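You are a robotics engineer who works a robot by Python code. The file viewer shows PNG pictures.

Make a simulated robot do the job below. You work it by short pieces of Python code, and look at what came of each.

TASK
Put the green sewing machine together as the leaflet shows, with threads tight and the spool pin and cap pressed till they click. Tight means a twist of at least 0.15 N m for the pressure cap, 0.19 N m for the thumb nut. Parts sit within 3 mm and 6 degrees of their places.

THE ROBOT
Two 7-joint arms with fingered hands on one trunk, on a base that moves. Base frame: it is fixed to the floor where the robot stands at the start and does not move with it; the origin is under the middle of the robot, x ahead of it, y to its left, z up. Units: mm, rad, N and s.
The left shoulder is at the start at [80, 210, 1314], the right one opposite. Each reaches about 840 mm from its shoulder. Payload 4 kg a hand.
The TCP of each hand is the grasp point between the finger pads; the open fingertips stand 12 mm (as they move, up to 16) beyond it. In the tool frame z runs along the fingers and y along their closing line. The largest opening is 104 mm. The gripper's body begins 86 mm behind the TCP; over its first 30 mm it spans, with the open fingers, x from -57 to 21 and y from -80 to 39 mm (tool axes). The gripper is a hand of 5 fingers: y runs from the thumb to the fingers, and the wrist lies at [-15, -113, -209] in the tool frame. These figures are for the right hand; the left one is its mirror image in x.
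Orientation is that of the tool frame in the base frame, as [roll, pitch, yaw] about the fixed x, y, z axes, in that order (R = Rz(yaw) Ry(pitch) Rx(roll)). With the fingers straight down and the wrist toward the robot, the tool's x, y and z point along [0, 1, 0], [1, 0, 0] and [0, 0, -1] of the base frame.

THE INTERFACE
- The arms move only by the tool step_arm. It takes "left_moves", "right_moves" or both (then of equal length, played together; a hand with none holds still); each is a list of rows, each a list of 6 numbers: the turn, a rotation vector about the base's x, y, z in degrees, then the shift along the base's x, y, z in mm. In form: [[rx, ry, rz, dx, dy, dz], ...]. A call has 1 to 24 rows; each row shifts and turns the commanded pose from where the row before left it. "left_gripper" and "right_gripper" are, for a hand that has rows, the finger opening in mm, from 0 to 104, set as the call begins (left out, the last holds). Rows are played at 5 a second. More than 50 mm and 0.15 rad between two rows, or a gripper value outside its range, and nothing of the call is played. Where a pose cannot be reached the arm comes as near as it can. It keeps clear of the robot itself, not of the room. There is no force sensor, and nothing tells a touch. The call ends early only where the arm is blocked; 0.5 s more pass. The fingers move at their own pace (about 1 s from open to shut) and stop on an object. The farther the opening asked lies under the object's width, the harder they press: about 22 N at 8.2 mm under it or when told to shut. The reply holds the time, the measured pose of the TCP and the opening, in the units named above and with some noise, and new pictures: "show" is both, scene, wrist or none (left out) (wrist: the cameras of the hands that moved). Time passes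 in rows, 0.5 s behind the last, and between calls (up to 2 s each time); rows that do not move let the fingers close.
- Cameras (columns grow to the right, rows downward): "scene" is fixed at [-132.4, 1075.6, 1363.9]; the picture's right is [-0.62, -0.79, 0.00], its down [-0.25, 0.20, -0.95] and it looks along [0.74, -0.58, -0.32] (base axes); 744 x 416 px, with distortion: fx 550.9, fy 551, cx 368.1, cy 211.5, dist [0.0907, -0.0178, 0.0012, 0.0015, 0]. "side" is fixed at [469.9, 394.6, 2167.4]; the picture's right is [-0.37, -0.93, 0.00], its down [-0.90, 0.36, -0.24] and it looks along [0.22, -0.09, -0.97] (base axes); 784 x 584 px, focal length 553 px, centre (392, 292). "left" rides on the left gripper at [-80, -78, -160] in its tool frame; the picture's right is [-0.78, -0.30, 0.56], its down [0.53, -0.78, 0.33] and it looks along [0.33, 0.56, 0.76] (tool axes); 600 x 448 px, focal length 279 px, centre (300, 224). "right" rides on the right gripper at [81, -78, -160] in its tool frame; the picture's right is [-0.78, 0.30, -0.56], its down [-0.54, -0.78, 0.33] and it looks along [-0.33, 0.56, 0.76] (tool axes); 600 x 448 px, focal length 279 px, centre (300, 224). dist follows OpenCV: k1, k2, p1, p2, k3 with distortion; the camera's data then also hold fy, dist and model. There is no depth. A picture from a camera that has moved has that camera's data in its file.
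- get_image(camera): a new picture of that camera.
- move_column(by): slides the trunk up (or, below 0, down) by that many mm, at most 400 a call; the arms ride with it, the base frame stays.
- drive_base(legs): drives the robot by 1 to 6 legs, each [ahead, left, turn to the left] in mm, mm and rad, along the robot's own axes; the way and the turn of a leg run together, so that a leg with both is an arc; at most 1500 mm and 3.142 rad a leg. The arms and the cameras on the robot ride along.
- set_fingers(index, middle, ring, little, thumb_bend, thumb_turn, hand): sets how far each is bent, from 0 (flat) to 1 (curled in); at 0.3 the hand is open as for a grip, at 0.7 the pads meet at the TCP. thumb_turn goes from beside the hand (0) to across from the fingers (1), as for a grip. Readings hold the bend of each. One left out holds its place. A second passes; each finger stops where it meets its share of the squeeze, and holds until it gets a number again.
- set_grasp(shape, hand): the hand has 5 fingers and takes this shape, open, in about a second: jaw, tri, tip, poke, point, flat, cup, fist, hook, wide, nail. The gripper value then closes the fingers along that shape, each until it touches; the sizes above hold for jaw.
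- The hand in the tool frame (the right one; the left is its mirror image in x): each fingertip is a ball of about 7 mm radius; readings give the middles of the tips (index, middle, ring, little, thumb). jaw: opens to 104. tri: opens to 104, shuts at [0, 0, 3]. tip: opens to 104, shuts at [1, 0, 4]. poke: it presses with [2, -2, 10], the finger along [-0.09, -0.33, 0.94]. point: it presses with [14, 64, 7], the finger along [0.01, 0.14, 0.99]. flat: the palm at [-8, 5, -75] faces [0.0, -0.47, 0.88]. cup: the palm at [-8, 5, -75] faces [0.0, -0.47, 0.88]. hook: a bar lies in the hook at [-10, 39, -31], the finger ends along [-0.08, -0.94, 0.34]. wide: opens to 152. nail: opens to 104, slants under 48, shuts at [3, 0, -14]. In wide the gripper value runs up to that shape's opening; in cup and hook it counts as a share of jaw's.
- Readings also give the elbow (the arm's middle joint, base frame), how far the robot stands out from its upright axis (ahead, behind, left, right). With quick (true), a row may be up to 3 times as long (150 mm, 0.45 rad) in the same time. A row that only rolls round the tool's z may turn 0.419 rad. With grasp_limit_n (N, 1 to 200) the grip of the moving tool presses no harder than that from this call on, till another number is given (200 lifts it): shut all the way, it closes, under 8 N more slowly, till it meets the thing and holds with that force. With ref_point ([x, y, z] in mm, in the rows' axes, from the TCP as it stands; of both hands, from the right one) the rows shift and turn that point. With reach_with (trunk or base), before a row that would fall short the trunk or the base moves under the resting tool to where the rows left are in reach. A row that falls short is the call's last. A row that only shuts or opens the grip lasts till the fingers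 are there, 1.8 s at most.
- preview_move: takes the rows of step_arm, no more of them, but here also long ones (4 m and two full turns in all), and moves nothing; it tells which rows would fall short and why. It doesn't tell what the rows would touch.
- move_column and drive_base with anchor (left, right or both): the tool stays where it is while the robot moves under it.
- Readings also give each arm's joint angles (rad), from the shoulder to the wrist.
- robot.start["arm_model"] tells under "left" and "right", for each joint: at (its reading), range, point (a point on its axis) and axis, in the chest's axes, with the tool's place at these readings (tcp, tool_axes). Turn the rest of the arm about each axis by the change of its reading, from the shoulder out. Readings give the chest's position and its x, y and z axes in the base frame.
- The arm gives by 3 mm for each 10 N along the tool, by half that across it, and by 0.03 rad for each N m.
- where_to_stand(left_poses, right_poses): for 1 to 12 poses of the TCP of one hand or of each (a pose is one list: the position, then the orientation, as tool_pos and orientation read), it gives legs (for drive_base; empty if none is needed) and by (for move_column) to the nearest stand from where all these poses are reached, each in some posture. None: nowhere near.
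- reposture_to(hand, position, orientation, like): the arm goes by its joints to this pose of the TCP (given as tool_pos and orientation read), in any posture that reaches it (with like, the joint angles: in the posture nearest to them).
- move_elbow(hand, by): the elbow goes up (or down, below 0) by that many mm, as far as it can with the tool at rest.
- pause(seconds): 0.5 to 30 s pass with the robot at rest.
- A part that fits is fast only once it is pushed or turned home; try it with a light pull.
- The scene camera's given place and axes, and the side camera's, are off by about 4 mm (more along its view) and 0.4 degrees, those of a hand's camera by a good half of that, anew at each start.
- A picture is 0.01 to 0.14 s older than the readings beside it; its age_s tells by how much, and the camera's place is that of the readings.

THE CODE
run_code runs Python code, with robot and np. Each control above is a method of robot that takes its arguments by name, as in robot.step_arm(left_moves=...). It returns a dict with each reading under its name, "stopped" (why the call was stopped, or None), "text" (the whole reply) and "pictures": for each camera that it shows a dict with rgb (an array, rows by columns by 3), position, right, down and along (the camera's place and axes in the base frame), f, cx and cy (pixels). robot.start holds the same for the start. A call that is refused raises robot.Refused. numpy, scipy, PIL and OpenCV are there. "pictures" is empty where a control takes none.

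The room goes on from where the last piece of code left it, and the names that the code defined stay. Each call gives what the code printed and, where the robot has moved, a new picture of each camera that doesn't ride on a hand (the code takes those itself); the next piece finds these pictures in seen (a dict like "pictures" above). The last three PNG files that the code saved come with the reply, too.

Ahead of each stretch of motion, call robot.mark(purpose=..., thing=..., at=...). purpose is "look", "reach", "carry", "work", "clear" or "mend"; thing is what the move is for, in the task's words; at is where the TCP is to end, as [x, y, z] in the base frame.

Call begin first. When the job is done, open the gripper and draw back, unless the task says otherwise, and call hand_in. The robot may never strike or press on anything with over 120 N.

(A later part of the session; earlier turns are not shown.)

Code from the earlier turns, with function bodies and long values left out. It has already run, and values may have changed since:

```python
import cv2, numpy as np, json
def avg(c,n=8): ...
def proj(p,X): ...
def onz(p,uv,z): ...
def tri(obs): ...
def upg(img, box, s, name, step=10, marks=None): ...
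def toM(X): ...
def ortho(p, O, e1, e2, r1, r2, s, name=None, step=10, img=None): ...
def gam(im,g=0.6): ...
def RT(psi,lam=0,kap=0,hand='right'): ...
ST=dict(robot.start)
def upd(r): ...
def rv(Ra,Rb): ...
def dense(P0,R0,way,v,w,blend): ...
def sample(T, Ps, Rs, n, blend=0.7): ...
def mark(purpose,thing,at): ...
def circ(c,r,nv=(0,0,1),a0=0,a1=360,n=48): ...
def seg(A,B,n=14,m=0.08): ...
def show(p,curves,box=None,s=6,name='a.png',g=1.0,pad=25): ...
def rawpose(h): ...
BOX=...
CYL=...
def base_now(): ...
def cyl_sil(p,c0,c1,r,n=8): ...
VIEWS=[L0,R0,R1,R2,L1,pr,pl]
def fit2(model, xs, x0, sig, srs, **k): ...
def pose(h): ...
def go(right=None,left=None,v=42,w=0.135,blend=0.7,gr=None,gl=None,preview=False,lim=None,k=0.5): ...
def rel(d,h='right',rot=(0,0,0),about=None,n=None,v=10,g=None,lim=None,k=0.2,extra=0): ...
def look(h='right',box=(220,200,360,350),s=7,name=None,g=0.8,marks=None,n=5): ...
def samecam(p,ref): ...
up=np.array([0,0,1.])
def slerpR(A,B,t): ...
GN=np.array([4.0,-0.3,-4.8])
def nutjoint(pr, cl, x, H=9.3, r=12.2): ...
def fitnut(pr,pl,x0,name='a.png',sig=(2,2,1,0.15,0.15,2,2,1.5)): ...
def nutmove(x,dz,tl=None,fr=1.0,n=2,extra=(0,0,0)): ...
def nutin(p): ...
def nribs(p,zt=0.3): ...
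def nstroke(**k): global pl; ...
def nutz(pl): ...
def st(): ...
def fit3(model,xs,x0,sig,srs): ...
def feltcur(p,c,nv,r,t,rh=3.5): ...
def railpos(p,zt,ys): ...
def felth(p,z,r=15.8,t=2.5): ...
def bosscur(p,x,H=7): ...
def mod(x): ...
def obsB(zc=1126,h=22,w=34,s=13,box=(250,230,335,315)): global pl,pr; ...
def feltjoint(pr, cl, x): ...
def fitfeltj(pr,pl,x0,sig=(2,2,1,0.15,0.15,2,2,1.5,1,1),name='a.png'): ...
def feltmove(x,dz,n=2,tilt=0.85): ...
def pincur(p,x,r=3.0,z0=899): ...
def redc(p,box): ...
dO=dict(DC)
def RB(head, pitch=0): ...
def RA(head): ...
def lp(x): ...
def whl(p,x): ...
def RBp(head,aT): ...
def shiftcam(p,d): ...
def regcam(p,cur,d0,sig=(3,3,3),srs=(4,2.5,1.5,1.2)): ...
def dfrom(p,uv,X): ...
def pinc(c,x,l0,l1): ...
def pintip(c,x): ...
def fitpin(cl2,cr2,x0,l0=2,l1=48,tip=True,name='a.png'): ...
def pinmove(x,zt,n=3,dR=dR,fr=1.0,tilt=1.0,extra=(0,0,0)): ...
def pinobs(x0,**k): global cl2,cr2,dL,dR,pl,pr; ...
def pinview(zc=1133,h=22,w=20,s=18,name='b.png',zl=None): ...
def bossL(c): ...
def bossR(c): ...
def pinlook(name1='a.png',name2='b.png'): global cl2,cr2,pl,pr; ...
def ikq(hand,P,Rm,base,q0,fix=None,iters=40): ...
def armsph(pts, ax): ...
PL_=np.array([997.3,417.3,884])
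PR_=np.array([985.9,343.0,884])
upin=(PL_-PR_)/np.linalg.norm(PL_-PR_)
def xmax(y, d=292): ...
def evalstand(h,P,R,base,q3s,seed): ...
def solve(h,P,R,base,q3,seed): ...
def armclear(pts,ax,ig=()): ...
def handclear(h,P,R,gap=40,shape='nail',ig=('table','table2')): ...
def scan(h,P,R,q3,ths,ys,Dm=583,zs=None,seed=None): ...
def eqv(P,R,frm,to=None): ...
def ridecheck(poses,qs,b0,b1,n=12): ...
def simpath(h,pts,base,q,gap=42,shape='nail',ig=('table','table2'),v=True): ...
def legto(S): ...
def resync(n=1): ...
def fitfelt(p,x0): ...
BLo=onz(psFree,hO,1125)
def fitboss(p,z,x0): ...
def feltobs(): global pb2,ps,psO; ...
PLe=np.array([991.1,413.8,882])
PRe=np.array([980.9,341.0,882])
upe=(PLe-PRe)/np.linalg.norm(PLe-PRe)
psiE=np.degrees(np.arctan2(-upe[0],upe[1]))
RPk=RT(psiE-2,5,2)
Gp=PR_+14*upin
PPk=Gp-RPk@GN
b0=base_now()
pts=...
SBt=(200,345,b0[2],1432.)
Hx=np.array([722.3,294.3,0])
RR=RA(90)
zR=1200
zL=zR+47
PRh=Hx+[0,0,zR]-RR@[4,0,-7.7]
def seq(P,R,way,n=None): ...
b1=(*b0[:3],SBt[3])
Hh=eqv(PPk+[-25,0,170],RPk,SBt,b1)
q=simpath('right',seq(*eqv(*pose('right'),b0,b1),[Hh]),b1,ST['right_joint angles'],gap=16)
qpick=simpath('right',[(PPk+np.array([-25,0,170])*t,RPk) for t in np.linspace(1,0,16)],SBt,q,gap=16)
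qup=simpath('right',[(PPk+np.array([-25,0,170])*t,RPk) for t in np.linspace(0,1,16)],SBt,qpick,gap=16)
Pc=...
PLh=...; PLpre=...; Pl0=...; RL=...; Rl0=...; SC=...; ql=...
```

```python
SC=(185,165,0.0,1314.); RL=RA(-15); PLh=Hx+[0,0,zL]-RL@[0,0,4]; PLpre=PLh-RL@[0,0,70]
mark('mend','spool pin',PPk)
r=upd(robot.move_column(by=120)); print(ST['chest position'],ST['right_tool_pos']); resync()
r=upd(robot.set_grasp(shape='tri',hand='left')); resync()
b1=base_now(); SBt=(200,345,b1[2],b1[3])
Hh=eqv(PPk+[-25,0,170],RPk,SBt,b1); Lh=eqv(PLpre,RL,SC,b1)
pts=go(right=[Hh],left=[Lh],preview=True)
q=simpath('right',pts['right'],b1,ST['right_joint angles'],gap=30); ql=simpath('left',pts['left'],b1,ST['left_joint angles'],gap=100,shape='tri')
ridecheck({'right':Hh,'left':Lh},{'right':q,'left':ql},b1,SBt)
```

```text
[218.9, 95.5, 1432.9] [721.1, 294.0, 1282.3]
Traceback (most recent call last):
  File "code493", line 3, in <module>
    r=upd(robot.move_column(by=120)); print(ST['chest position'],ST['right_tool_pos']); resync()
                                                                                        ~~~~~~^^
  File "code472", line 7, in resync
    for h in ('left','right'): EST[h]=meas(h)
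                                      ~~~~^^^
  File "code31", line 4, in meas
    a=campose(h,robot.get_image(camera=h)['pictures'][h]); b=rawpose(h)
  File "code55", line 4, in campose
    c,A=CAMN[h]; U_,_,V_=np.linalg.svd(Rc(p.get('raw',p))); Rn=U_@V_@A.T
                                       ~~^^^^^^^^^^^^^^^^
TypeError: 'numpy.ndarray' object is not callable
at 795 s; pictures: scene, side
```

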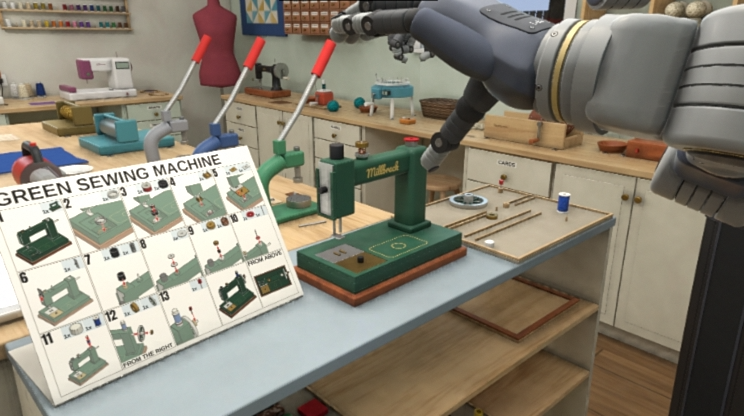

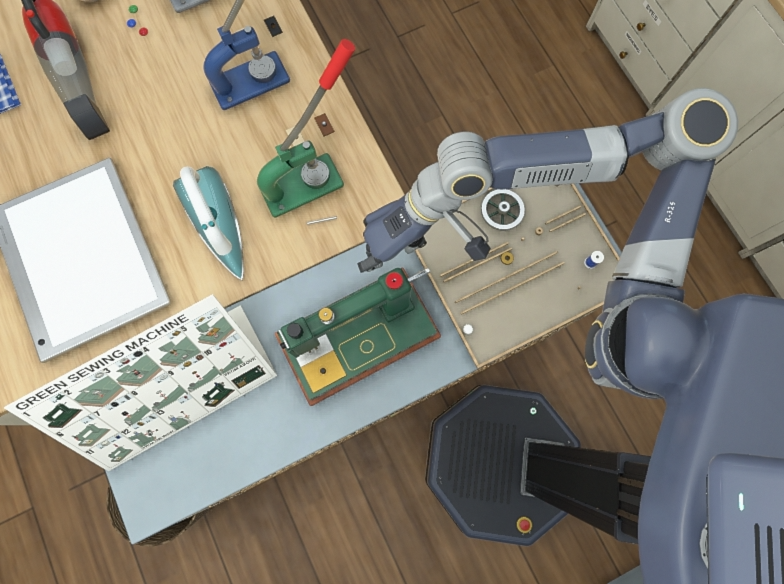

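```python
def Rc(p): return np.c_[p['right'],p['down'],p['along']]
import types,builtins,dis
def gl(co):
    s={i.argval for i in dis.get_instructions(co) if i.opname=='LOAD_GLOBAL'}
    for c in co.co_consts:
        if isinstance(c,types.CodeType): s|=gl(c)
    return s
G_=globals(); used={}
for k,f in list(G_.items()):
    if isinstance(f,types.FunctionType) and f.__globals__ is G_:
        for n in gl(f.__code__):
            if n in G_ and not isinstance(G_[n],(types.FunctionType,types.ModuleType,type)): used.setdefault(n,[]).append(k)
print({n:v[:4] for n,v in used.items()})
resync(); print(pose('right')[0],ST['right_tool_pos'],np.degrees(rv(pose('right')[1],rawpose('right')[1])))
```

```text
{'robot': ['avg', 'go', 'mark', 'meas'], 'Gc': ['w'], 'R4': ['w'], 'h_': ['cs'], 'psO': ['cs', 'feltobs'], 'MO': ['M', 'toM', 'sdf', 'pitdist'], 'mu': ['M', 'toM', 'sdf', 'pitdist'], 'mv': ['M', 'toM', 'sdf', 'pitdist'], 'ez': ['M'], 'AM': ['fk_chest', 'ik', 'ikq', 'solve'], 'R00': ['RT'], 'ST': ['upd', 'go', 'tips', 'rawpose'], 'EST': ['pose', 'look', 'rel', 'step'], 'CAMT': ['vcam', 'lpose'], 'CAMN': ['campose', '_hm0'], 'VIEWS': ['look'], 'HOFF': ['handmodel', 'plrel'], 'CYL': ['sdf'], 'BOX': ['sdf', 'boxE'], 'plc': ['mh', 'mk', 'mc2', 'mb'], 'q': ['cur'], 'BM': ['bededges', 'register', 'regv', 'regfront'], 'ks': ['m1'], 'L1': ['m1'], 'orn': ['register', 'regD'], 'p': ['mj', 'mj2', 'md2', 'mr'], 'plc2': ['mj', 'mj2', 'msl', 'cornr'], 'pc0': ['mj', 'mj2', 'mp2', 'mo6'], 'prc': ['mk', 'mb', 'mb2', 'md'], 'HMf': ['regL', 'platefit', 'hE', 'headL2'], 'clF': ['regL', 'platefit', 'ptfit'], 'c': ['onx'], 'tc': ['onx'], 'lt': ['onx2'], 'G': ['at', 'spheres', 'regfront'], 'C1': ['regD'], 'E': ['regD'], 'OCC': ['visible'], 'ORN': ['regv'], 'pr': ['md3', 'platefit', 'ptfit', 'meas_hole'],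 'dT': ['atD'], 'pc': ['mo'], 'p0': ['mq'], 'xo': ['mf'], 'gcam': ['regfront'], 'MR': ['regfront', 'platefit', 'ptfit'], 'GN': ['atN'], 'RTp': ['atP', 'Rfor', 'objclear', 'inhand'], 'R2': ['tgt'], 'xp': ['tgt'], 'T': ['plrel', 'inhand'], 'Rn': ['plrel', 'inhand', 'toW'], 'Pn': ['plrel', 'inhand'], 'cT': ['atC', 'objclear', 'inhand'], 'DC': ['meas_sl'], 'pl': ['meas_sl', 'platefit', 'ptfit', 'sideview'], 'Gq': ['atg'], 'L_': ['corner', 'plateP', 'pE', 'ptfit'], 'Rf': ['corner'], 'T_': ['corner', 'pE', 'ptfit'], 'W_': ['corner', 'pE', 'ptfit'], 'up': ['rs', 'headL', 'headR', 'plateP'], 'RP0': ['plateP'], 'sF': ['plateL', 'plateR'], 'HN': ['model'], 'cl0': ['model'], 'cr0': ['model'], 'cr': ['platefit'], 'cl': ['platefit', 'sideview', 'obs2', 'rv2'], 'crz': ['platefit', 'ptfit'], 'Gs': ['ats'], 'BE': ['handshift', 'fitb'], 'dE': ['handshift'], 'O': ['handshift'], 'prA': ['handshift'], 'capT': ['meas_hole'], 'hT': ['toW'], 'clG': ['regL2'], 'ey': ['pegnow'], 'ex': ['pegnow'], 'prP': ['pegnow'], 'psP': ['pegnow', 'capfitS'], 'ps': ['pegnow', 'feltobs'], 'uvcP': ['pegnow'], 'XcP': ['pegnow', 'capfitS'], 'capT2': ['pegnow'], 'PGa': ['pegnow'], 'sbot': ['pegnow'], 'e1': ['capoff'], 'capb': ['capoff'], 'bRef': ['capoff'], 'prRef': ['capoff'], 'clK': ['rv2', 'Lview', 'Sview', 'lcam'], 'zc2': ['sview'], 'IM': ['sview'], 'SM': ['Sview', 'studL'], 'eS': ['soff', 'thru', 'fitnut', 'nutmove'], 'xS': ['soff'], 'dS': ['soff', 'thru', 'fitnut', 'nutmove'], 'dT_': ['soff'], 'pe1': ['m1_'], 'pc1': ['m1_'], 'zs': ['sR'], 'S0': ['nutjoint', 'fitnut', 'nutz'], 'AX': ['nstroke'], 'NZ': ['nstroke'], 'clB': ['mod'], 'dO': ['mod', 'feltobs'], 'BL': ['obsB', 'feltjoint', 'bossL', 'bossR'], 'eB': ['feltjoint', 'fitfeltj'], 'dB': ['fitfeltj'], 'zf': ['lp'], 'cl2': ['pinobs', 'pinview'], 'cr2': ['pinobs',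 'pinview'], 'dL': ['pinobs', 'pinlook'], 'dR': ['pinobs', 'pinlook'], 'pb2': ['feltobs'], 'BLo': ['feltobs']}
[ 720.746  294.43  1282.161] [721.1, 294.0, 1282.3] [-0.005 -0.06  -0.047]
at 795 s; pictures: none, as the robot has not moved
```

```python
ps=avg('side',24); psO=samecam(ps,dO); psO['f']=dO['f']
def feltO(psO):
    red=dict(psO); rr=psO['f32'][...,0]-psO['f32'][...,1]; red['g']=np.repeat(rr[...,None],3,2)
    x=fit2(lambda x:[(red,circ(np.r_[x[:2],1126.5],x[2],n=48))],np.r_[BLo[:2],15.6],np.r_[BLo[:2],15.6],[3,3,1],(2.5,1.5,1.2)); return x[:2]-BLo[:2],x[2],fit2.info
print(feltO(psO)); ortho(psO,BLo+[0,0,1.5],np.array([0,-1.,0]),np.array([1.,0,0]),(-25,25),(-25,25),12,'a.png')
r=upd(robot.set_grasp(shape='tri',hand='left')); resync()
b1=base_now(); SBt=(200,345,b1[2],b1[3])
Hh=eqv(PPk+[-25,0,170],RPk,SBt,b1); Lh=eqv(PLpre,RL,SC,b1)
pts=go(right=[Hh],left=[Lh],preview=True)
q=simpath('right',pts['right'],b1,ST['right_joint angles'],gap=30); ql=simpath('left',pts['left'],b1,ST['left_joint angles'],gap=100,shape='tri')
ridecheck({'right':Hh,'left':Lh},{'right':q,'left':ql},b1,SBt)
```

```text
(array([ 0.878, -0.286]), np.float64(16.124901756666656), (48, 0.04))
15 every row is in reach
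left 
arm (151.8, 'j7', 'lever', 14) hand (94.3, 'index', 'lever', 13) ikerr 0.0001 margin 0.17 q [ 1.44  1.49 -2.15  1.19  0.97 -0.85  1.4 ] elb [ 709.  -71. 1421.]
arm (410.1, 'elbow', 'table', 11) hand (383.7, 'index', 'pcap', 14) ikerr 0.0 margin 0.3 q [ 0.2   0.27  0.27  2.18  1.37 -1.5  -2.27] elb [  97.  322. 1139.]
{('right', 'index', 'lever'): (52.2, 0.73), ('right', 'index', 'press'): (45.3, 1.0)}
at 796 s; pictures: scene, side, a.png
```

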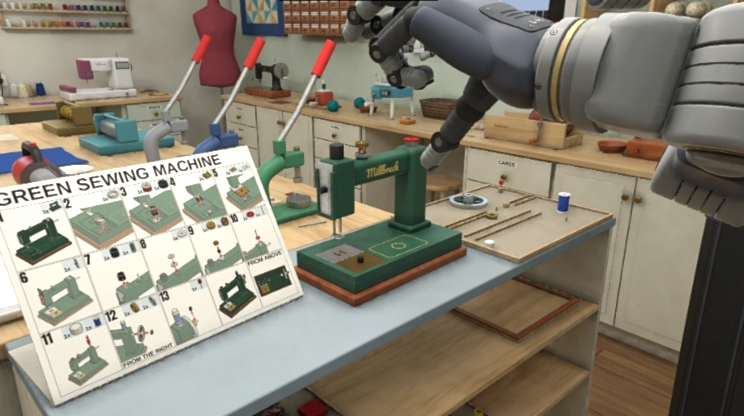

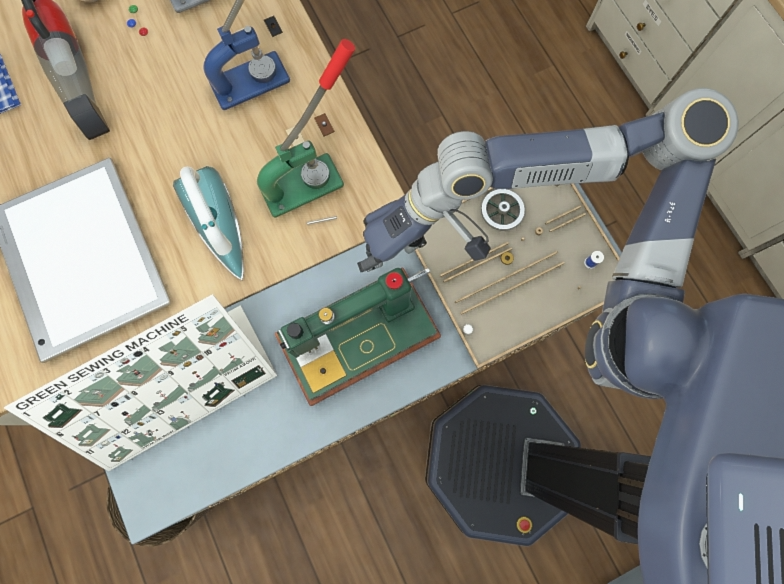

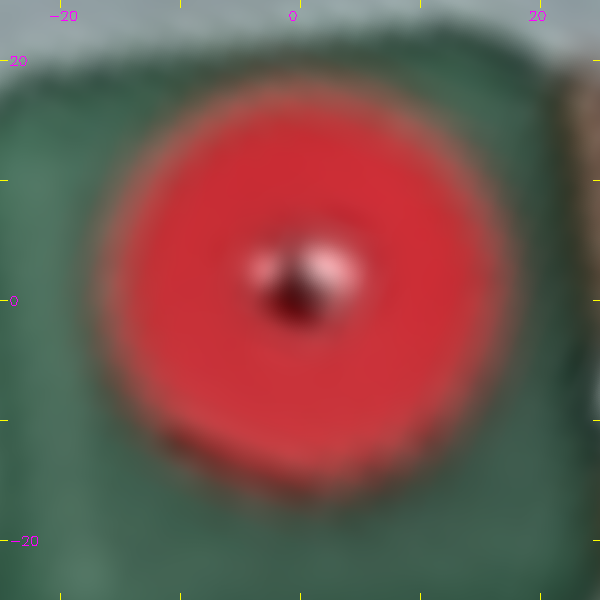

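```python
mark('mend','spool pin',PPk+np.array([-25,0,170]))
r=go(right=[Hh],left=[Lh],gr=16,gl=30)
if not r['stopped']:
    ridecheck({'right':rawpose('right'),'left':rawpose('left')},{'right':ST['right_joint angles'],'left':ST['left_joint angles']},base_now(),SBt)
    L=legto((198,345,base_now()[2])); print(L); r=upd(robot.drive_base(legs=[L])); print(ST['robot x, y, heading'],ST['chest position'],ST['right_tool_pos'],ST['right_elbow'],np.round(ST['right_joint angles'],2))
    resync()
    p1=look('right',n=10); upg(gam(p1['rgb'],0.8),(0,0,600,448),2,'a.png',step=50,marks=proj(p1,np.array([PL_,PR_])))
```

```text
right n 15 at [ 978.2   98.6 1046.6] err [ 0.2 -0.6  1. ] [-0.07 -0.03  0.38] gap 16.5 q [ 1.51  1.44 -2.03  1.22  0.89 -0.91  1.34] elb [ 702.  -85. 1400.]
left n 15 at [ 317.   570.9 1364.7] err [ 0.7  0.7 -1.2] [0.16 0.05 0.16] gap 29.6 q [ 0.21  0.27  0.27  2.18  1.38 -1.5  -2.28] elb [  96.  322. 1138.]
{('right', 'index', 'lever'): (52.4, 0.73), ('right', 'index', 'press'): (45.5, 1.0)}
[211.66491962463815, 140.24482806968496, 0.0]
[198.0, 344.4, 1.06] [200.5, 349.7, 1432.5] [957.4, 353.1, 1045.7] [683.1, 166.2, 1399.7] [ 1.51  1.44 -2.03  1.23  0.89 -0.91  1.34]
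at 802 s; pictures: scene, side, a.png
```

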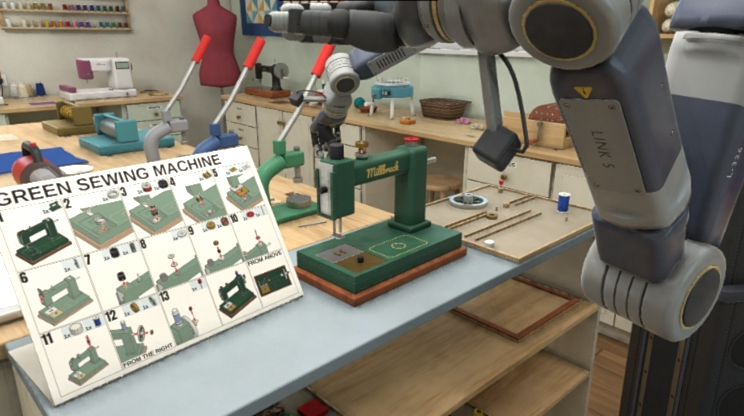

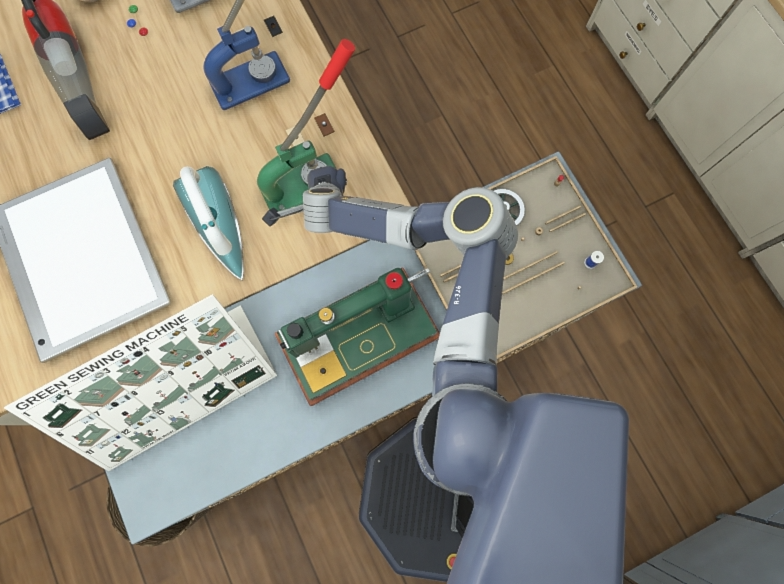

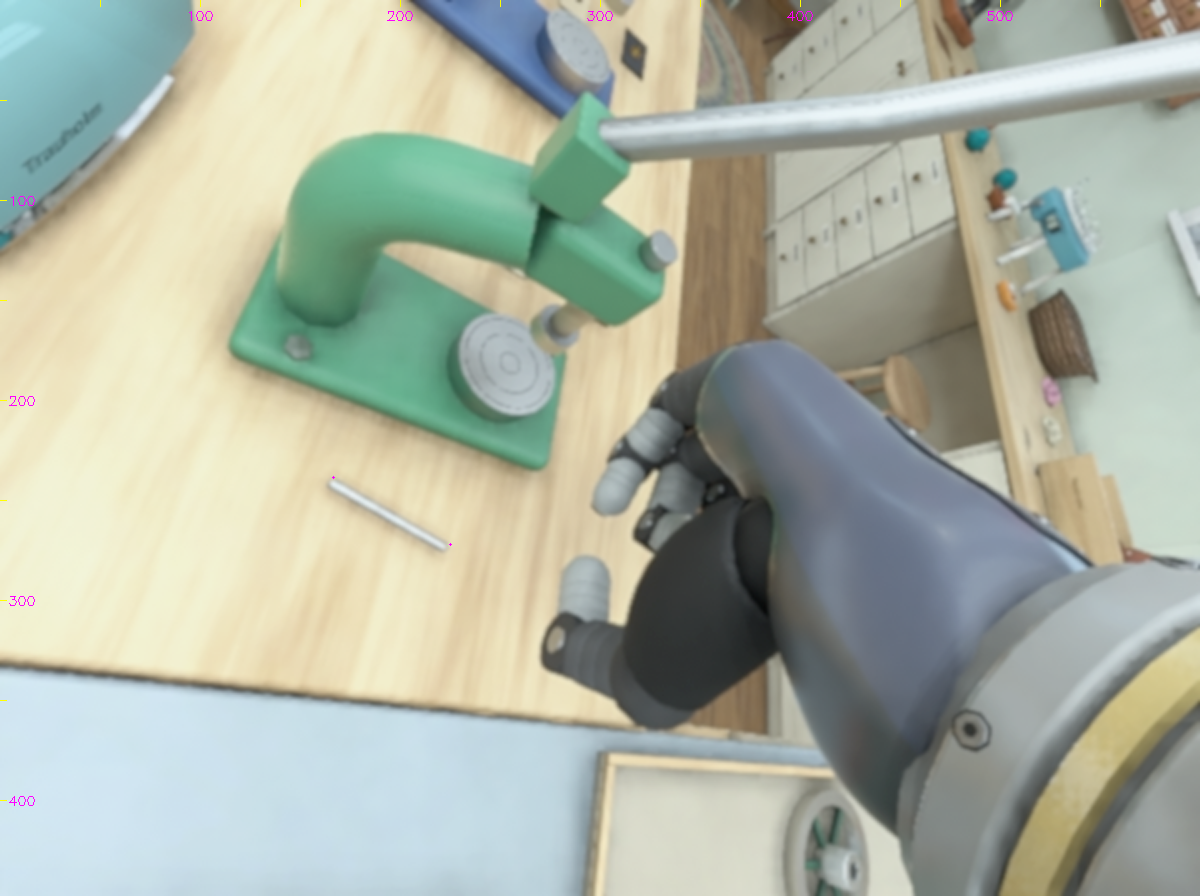

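```python
def fitlying(p,x0,z,L=74.5,srs=(3,2,1.2)):
    def cs(x):
        u=np.array([-np.sin(x[2]),np.cos(x[2]),0]); c=np.r_[x[:2],z]
        return cyl_sil(p,c-u*34,c+u*34,2.9,24)+[seg(c+s*u*L/2-np.cross(u,up)*1.5,c+s*u*L/2+np.cross(u,up)*1.5,4) for s in (1,-1)]
    x=fit2(lambda x:[(p,e) for e in cs(x)],x0,x0,[3,3,0.05],srs); print(x[:2].round(2),np.degrees(x[2]).round(2),fit2.info); return x,cs(x)
A_=onz(p1,(165,241),882); B_=onz(p1,(222.3,273.8),882); print(A_,B_,np.linalg.norm(A_-B_))
xl,cs_=fitlying(p1,np.r_[(A_+B_)[:2]/2,np.radians(-8.5)],882); show(p1,cs_,s=10,pad=10)
ue=np.array([-np.sin(xl[2]),np.cos(xl[2]),0]); RPk=RT(np.degrees(xl[2]),4,2)
Gp=np.r_[xl[:2],879]-ue*(74.5/2-13); PPk=Gp-RPk@GN; print(Gp,PPk)
for dq in (0,-0.15):
    q1,e,pt,ax=ikq('right',*pose('right'),base_now(),ST['right_joint angles'],ST['right_joint angles'][2]+dq); print(pt[3].round())
    simpath('right',seq(*pose('right'),[(PPk+[0,0,30],RPk),(PPk,RPk)],16),base_now(),q1,gap=16)
_=go(right=[(PPk+[0,0,30],RPk),(PPk+[0,0,-4],RPk)],preview=True)
for uv in [(118,181),(270,234.5)]: print(toM(onz(p1,uv,879)).round(1))
```

```text
[994.985 417.396 882.   ] [983.321 344.836 882.   ] 73.49151971593461
[990.22 379.64] -9.02 (53, 0.2)
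[986.413 355.69  879.   ] [985.866 351.397 874.483]
[ 683.  169. 1398.]
arm (25.4, 'fore', 'boss', 15) hand (13.9, 'index', 'pressbase', 15) ikerr 0.0001 margin 0.37 q [ 1.18  1.01 -2.03  0.43  0.93 -0.5   1.16] elb [ 676.  264. 1281.]
[ 693.  185. 1428.]
arm (32.0, 'fore', 'boss', 15) hand (13.9, 'index', 'pressbase', 15) ikerr 0.0001 margin 0.34 q [ 1.16  1.04 -2.18  0.43  1.05 -0.47  1.2 ] elb [ 683.  270. 1291.]
6 every row is in reach
right 
[114.4 438.9 879. ]
[302.4 438.7 879. ]
at 802 s; pictures: scene, side, a.png
```

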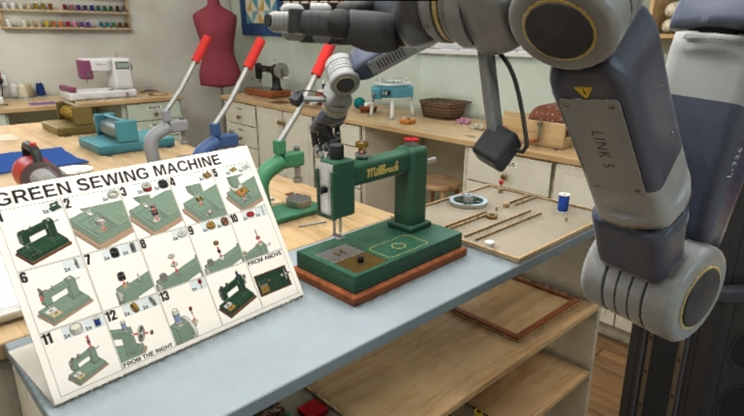

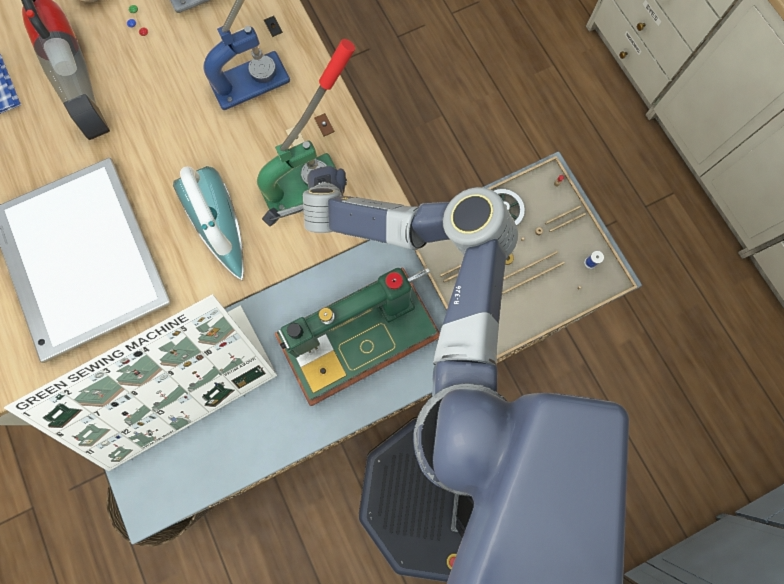

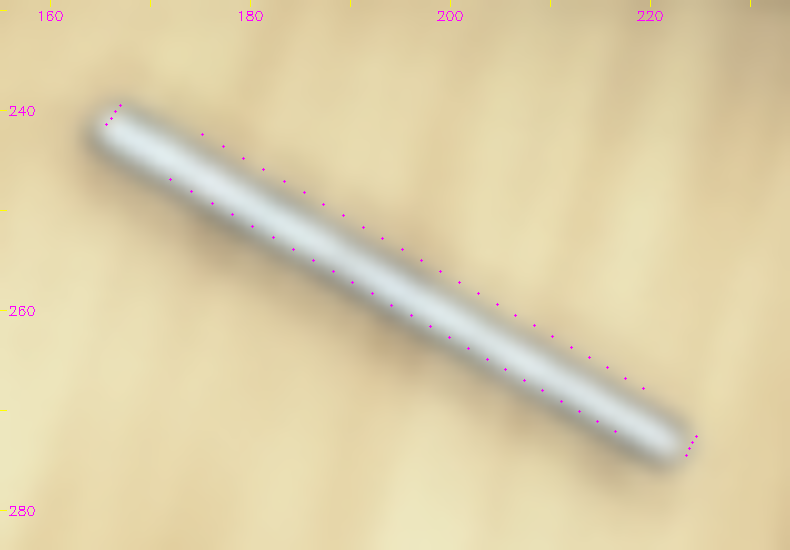

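```python
Cp=(A_+B_)/2; ue=(A_-B_)/np.linalg.norm(A_-B_); psiE=np.degrees(np.arctan2(-ue[0],ue[1])); RPk=RT(psiE,4,3)
Gp=np.r_[Cp[:2],879]-ue*(74.5/2-13); PPk=Gp-RPk@GN; print(psiE,Gp,PPk)
mark('mend','spool pin',PPk)
r=upd(robot.move_elbow(hand='right',by=32)); print(np.round(ST['right_joint angles'],2),ST['right_elbow']); resync()
simpath('right',seq(*pose('right'),[(PPk+[0,0,35],RPk),(PPk,RPk)],16),base_now(),ST['right_joint angles'],gap=16)
r=go(right=[(PPk+[0,0,70],RPk),(PPk+[0,0,35],RPk,22)],v=32); st()
def armnow(h='right'):
    _,_,pt,ax=ikq(h,*pose(h),base_now(),ST[h+'_joint angles'],None,1); print(armclear(pt,ax),ST['chest position'])
armnow()
p2=look('right',n=10); upg(gam(p2['rgb'],1.0),(170,170,350,330),6,'a.png',marks=proj(p2,np.array([A_,B_])))
pc_=avg('scene',8); upg(pc_['rgb'],(290,60,490,240),5,'b.png')
```

```text
-9.132793925750086 [985.304 357.174 879.   ] [984.665 352.895 874.482]
[ 1.44  1.54 -2.2   1.23  1.   -0.81  1.43] [692.1, 182.3, 1433.0]
arm (34.2, 'fore', 'boss', 15) hand (13.8, 'index', 'pressbase', 15) ikerr 0.0001 margin 0.33 q [ 1.15  1.04 -2.18  0.41  1.11 -0.48  1.15] elb [ 683.  272. 1292.]
right n 7 at [985.2 353.  910.3] err [0.6 0.1 0.8] [ 0.01  0.15 -0.01] gap 16.5 q [ 1.26  1.14 -2.15  0.64  0.99 -0.58  1.24] elb [ 687.  242. 1321.]
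dev [0.3 0.1 0.4] rdev [ 0.    0.08 -0.  ] gap 16.5 [[3.2, 14.2, -13.6], [-8.9, -3.7, -46.7], [3.4, -15.9, -14.5]]
(59.3, 'fore', 'boss') [200.9, 347.2, 1433.9]
at 805 s; pictures: scene, side, a.png, b.png
```

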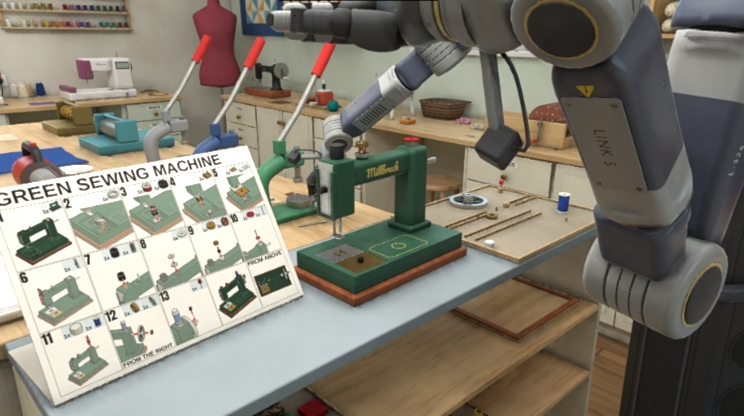

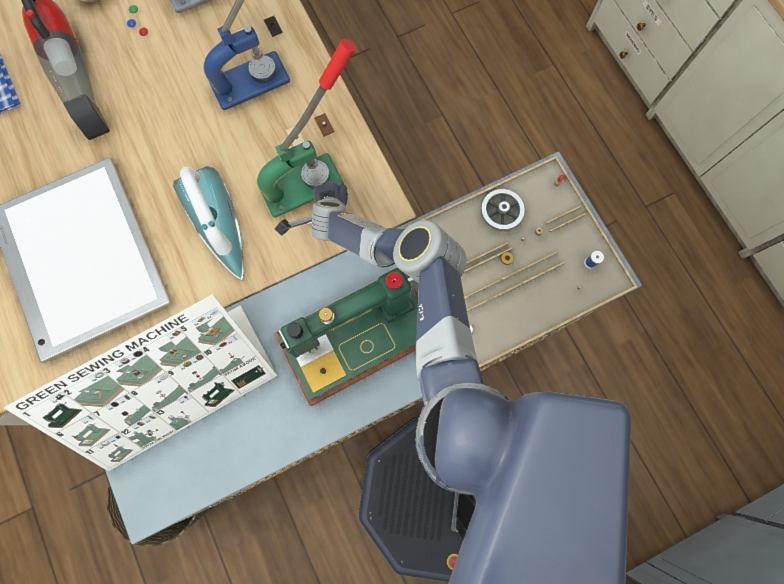

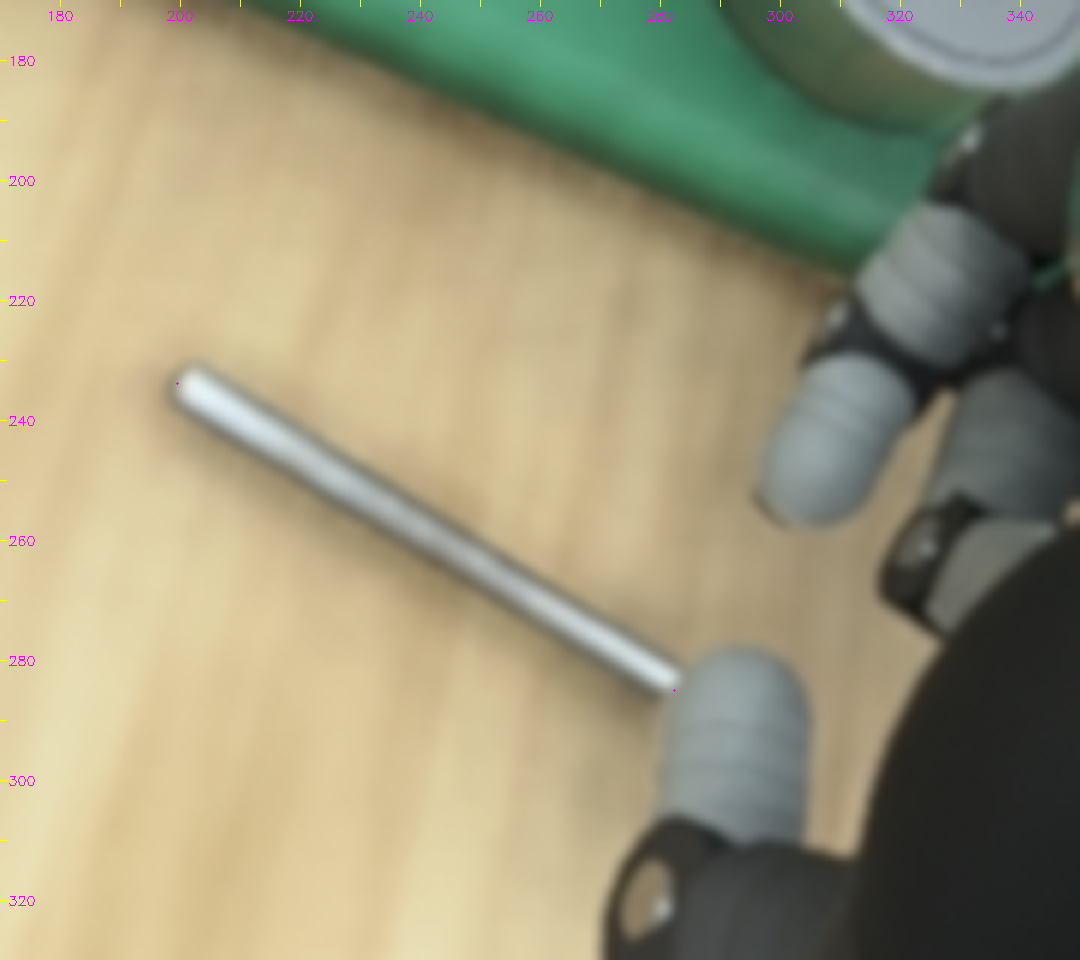

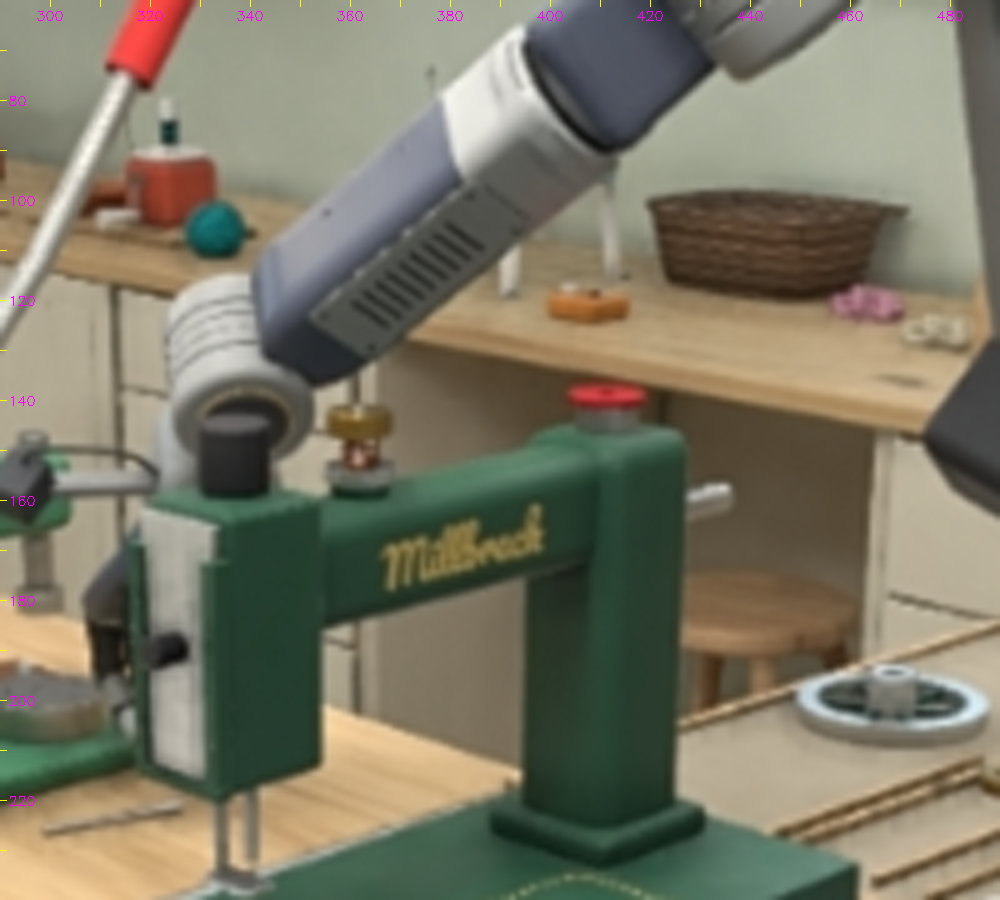

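```python
print(tri([(p1,(165,241)),(p2,(199.9,233.3))]))
for z in (880,882,884):
    A2=onz(p2,(199.9,233.3),z); B2=onz(p2,(281.5,282.6),z); u2=(A2-B2)/np.linalg.norm(A2-B2); print(z,A2-u2*61.5,np.degrees(np.arctan2(-u2[0],u2[1])))
A2=onz(p2,(199.9,233.3),882); B2=onz(p2,(281.5,282.6),882); u2=(A2-B2)/np.linalg.norm(A2-B2)
Gp=A2-u2*61.5; Gp[2]=879; RPk=RT(np.degrees(np.arctan2(-u2[0],u2[1])),4,3); PPk=Gp-RPk@np.array([4.7,-0.3,-4.8])
r=go(right=[(PPk+[0,0,14],RPk,16),(PPk+[0,0,6],RPk,8)],k=0); st(); armnow()
p3=look('right',n=10); upg(gam(p3['rgb'],1.0),(190,190,350,330),6,'a.png',marks=proj(p3,np.array([A2,A2-u2*74.5])))
```

```text
(array([993.99 , 417.96 , 885.773]), [[-0.0, -0.1], [0.0, 0.2]])
880 [987.044 356.046 880.   ] -8.475079655949864
882 [986.348 356.448 882.   ] -8.47507965594987
884 [985.653 356.85  884.   ] -8.47507965594987
right n 4 at [985.4 351.9 882.3] err [-0.2  0.4  1.7] [-0.07  0.18 -0.02] gap 16.5 q [ 1.2   1.06 -2.12  0.48  1.03 -0.51  1.15] elb [ 682.  259. 1295.]
dev [-0.2  0.4  1.7] rdev [-0.07  0.18 -0.02] gap 16.5 [[3.2, 14.2, -13.6], [-8.9, -3.7, -46.7], [3.4, -15.9, -14.5]]
(38.2, 'fore', 'boss') [200.8, 347.1, 1433.9]
at 806 s; pictures: scene, side, a.png
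```

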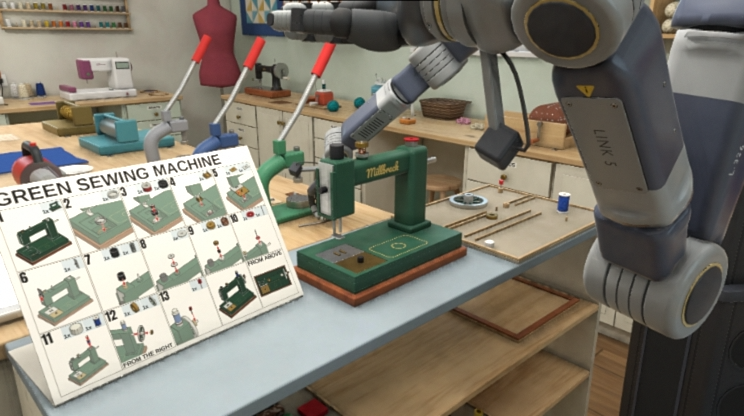

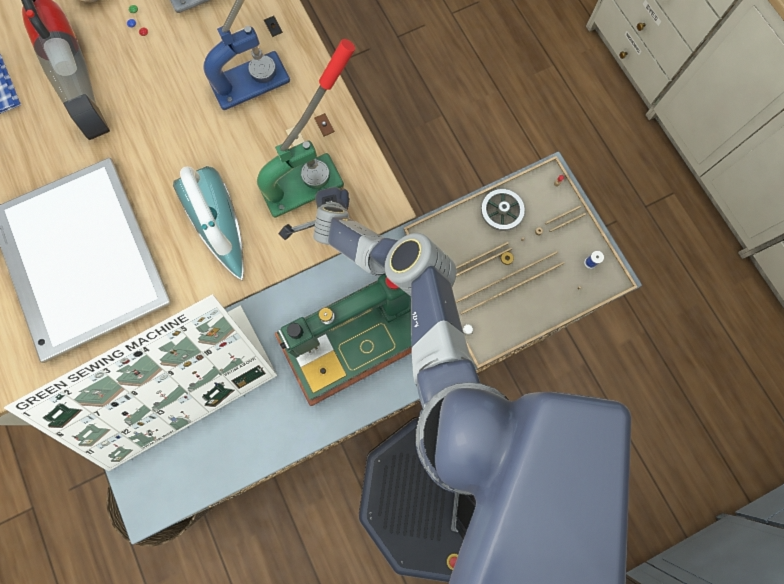

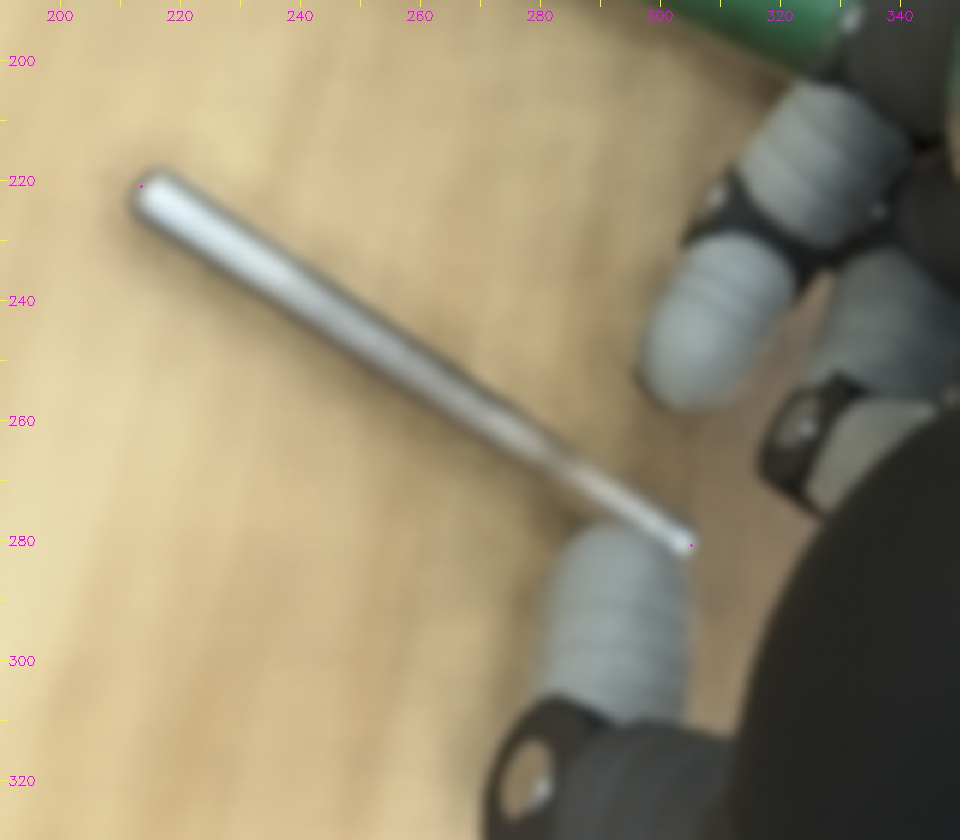

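```python
for z in (876,880,884): 
    A3=onz(p3,(213.5,221.2),z); B3=onz(p3,(305.3,281.2),z); P_,R_=p3['tool']; print(z,np.linalg.norm(A3-B3).round(2),((B3-P_)@R_).round(1),((A3-P_)@R_).round(1))
r=rel([0,0,-4],n=2,k=0); st()
p4=look('right',n=8); upg(gam(p4['rgb'],1.0),(190,190,350,330),6,'a.png')
```

```text
876 77.55 [-11.7   2.8   5.2] [65.6  2.6 -0.2]
880 75.64 [-9.4  0.8  1.2] [66.   0.6 -4.1]
884 73.73 [-7.2 -1.2 -2.9] [66.4 -1.4 -8.1]
est [985.7 351.5 876.5] dev [-0.1 -0.1 -0. ] [ 0.05  0.19 -0.02] gap 16.5
dev [-0.1 -0.1 -0. ] rdev [ 0.05  0.19 -0.02] gap 16.5 [[3.2, 14.2, -13.6], [-8.9, -3.7, -46.7], [3.4, -15.9, -14.5]]
at 807 s; pictures: scene, side, a.png
```

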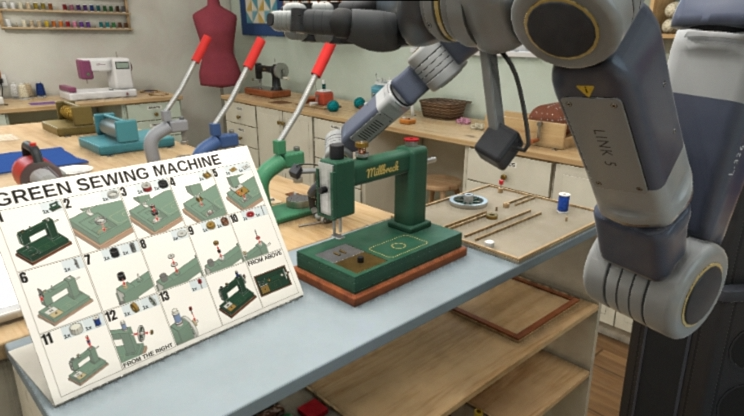

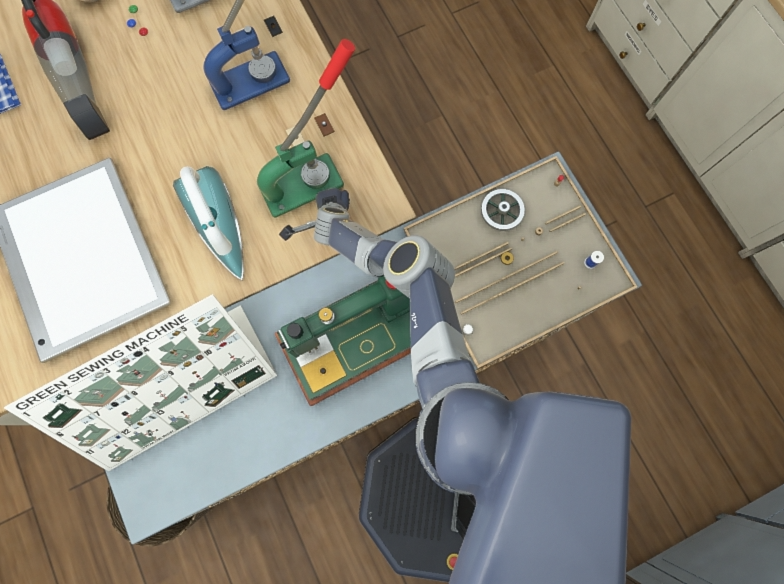

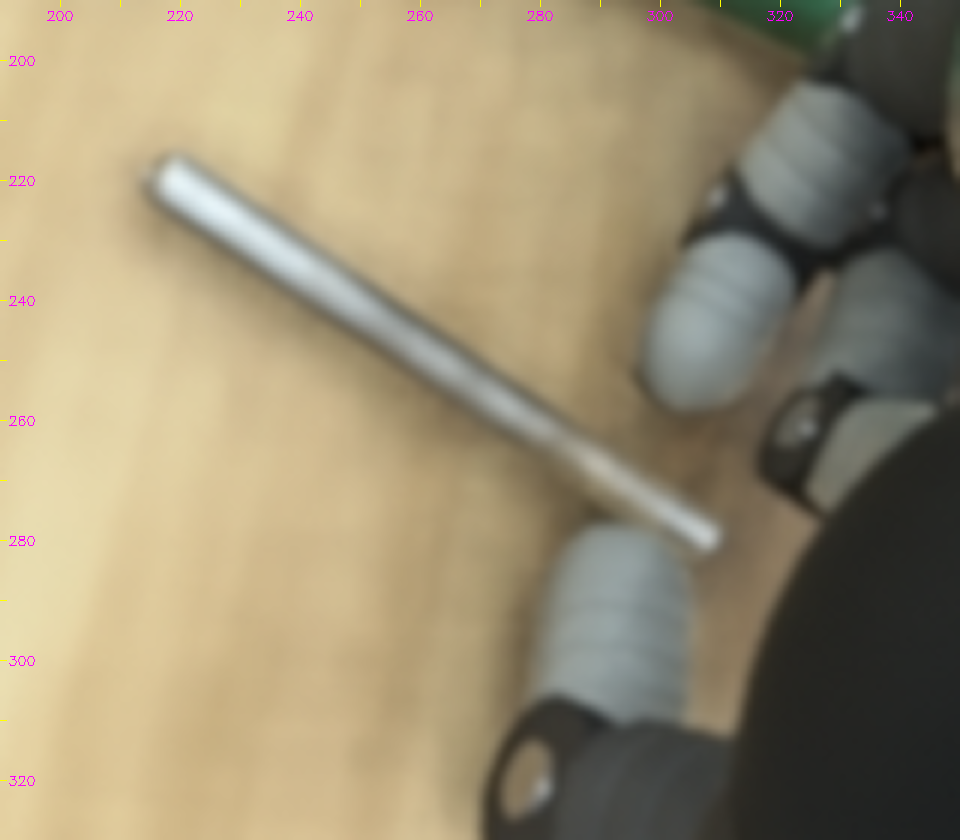

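```python
r=rel([0,0,-2.5],n=1,k=0); st()
p5=look('right',n=8); upg(gam(p5['rgb'],1.0),(190,190,350,330),6,'a.png')
```

```text
est [985.7 351.5 874. ] dev [-0.4  0.6 -0.1] [-0.06  0.16 -0.06] gap 16.5
dev [-0.4  0.6 -0.1] rdev [-0.06  0.16 -0.06] gap 16.5 [[3.2, 14.2, -13.6], [-8.9, -3.7, -46.7], [3.4, -15.9, -14.5]]
at 808 s; pictures: scene, side, a.png
```

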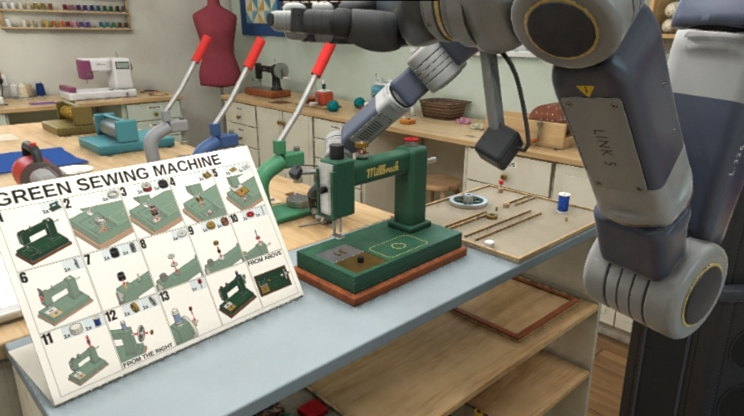

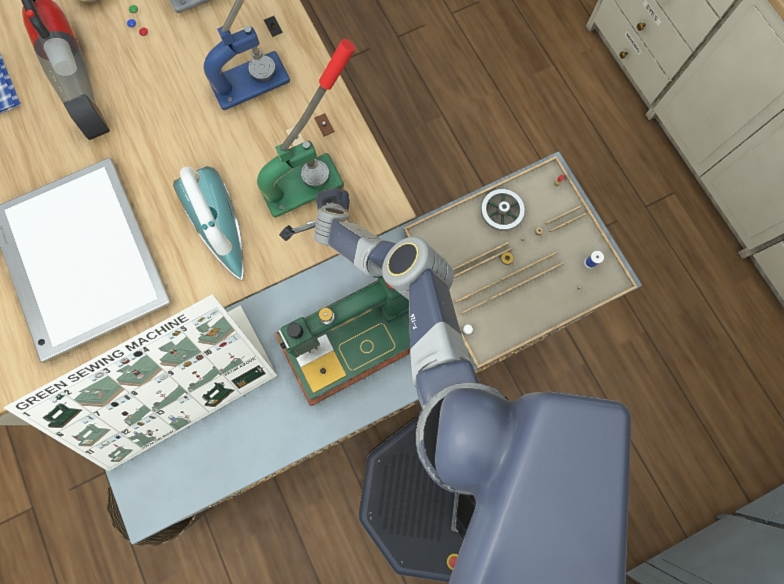

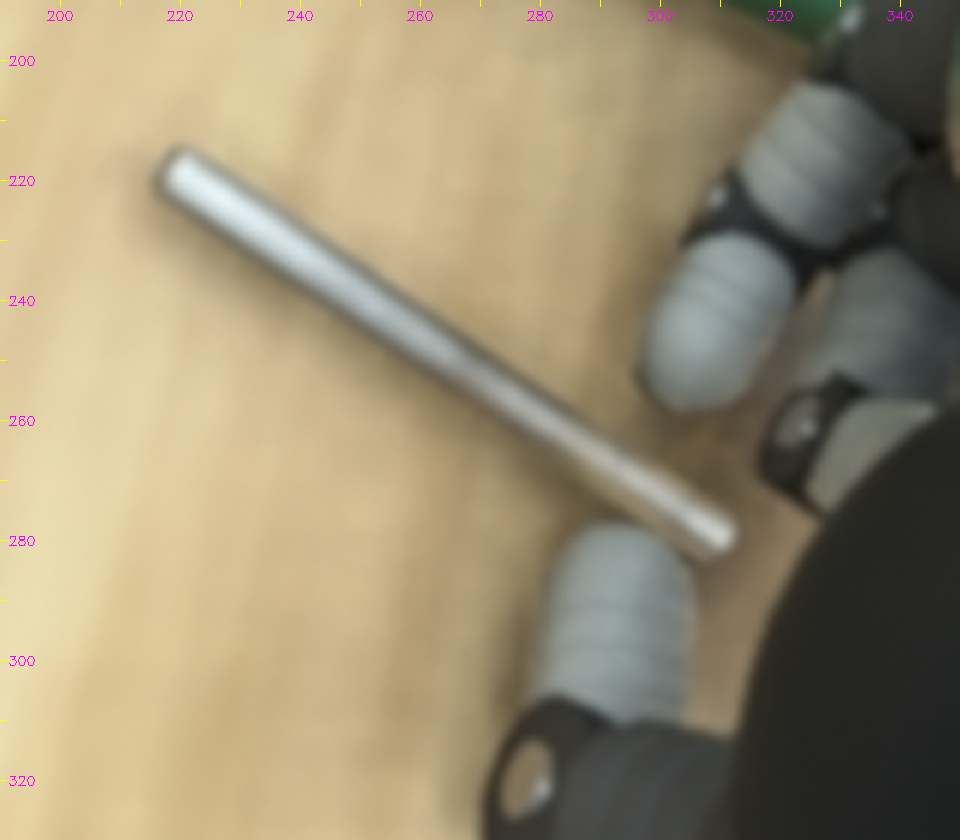

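```python
r=rel([0,0,-2.5],n=1,k=0); st()
p6=look('right',n=8); upg(gam(p6['rgb'],1.0),(190,190,350,330),6,'a.png')
```

```text
est [985.7 351.5 871.5] dev [ 0.1 -0.1  2.2] [-0.01  0.11 -0.04] gap 16.7
dev [ 0.1 -0.1  2.2] rdev [-0.01  0.11 -0.04] gap 16.7 [[3.2, 14.2, -13.6], [-8.9, -3.7, -46.7], [3.4, -15.9, -14.5]]
at 808 s; pictures: scene, side, a.png
```

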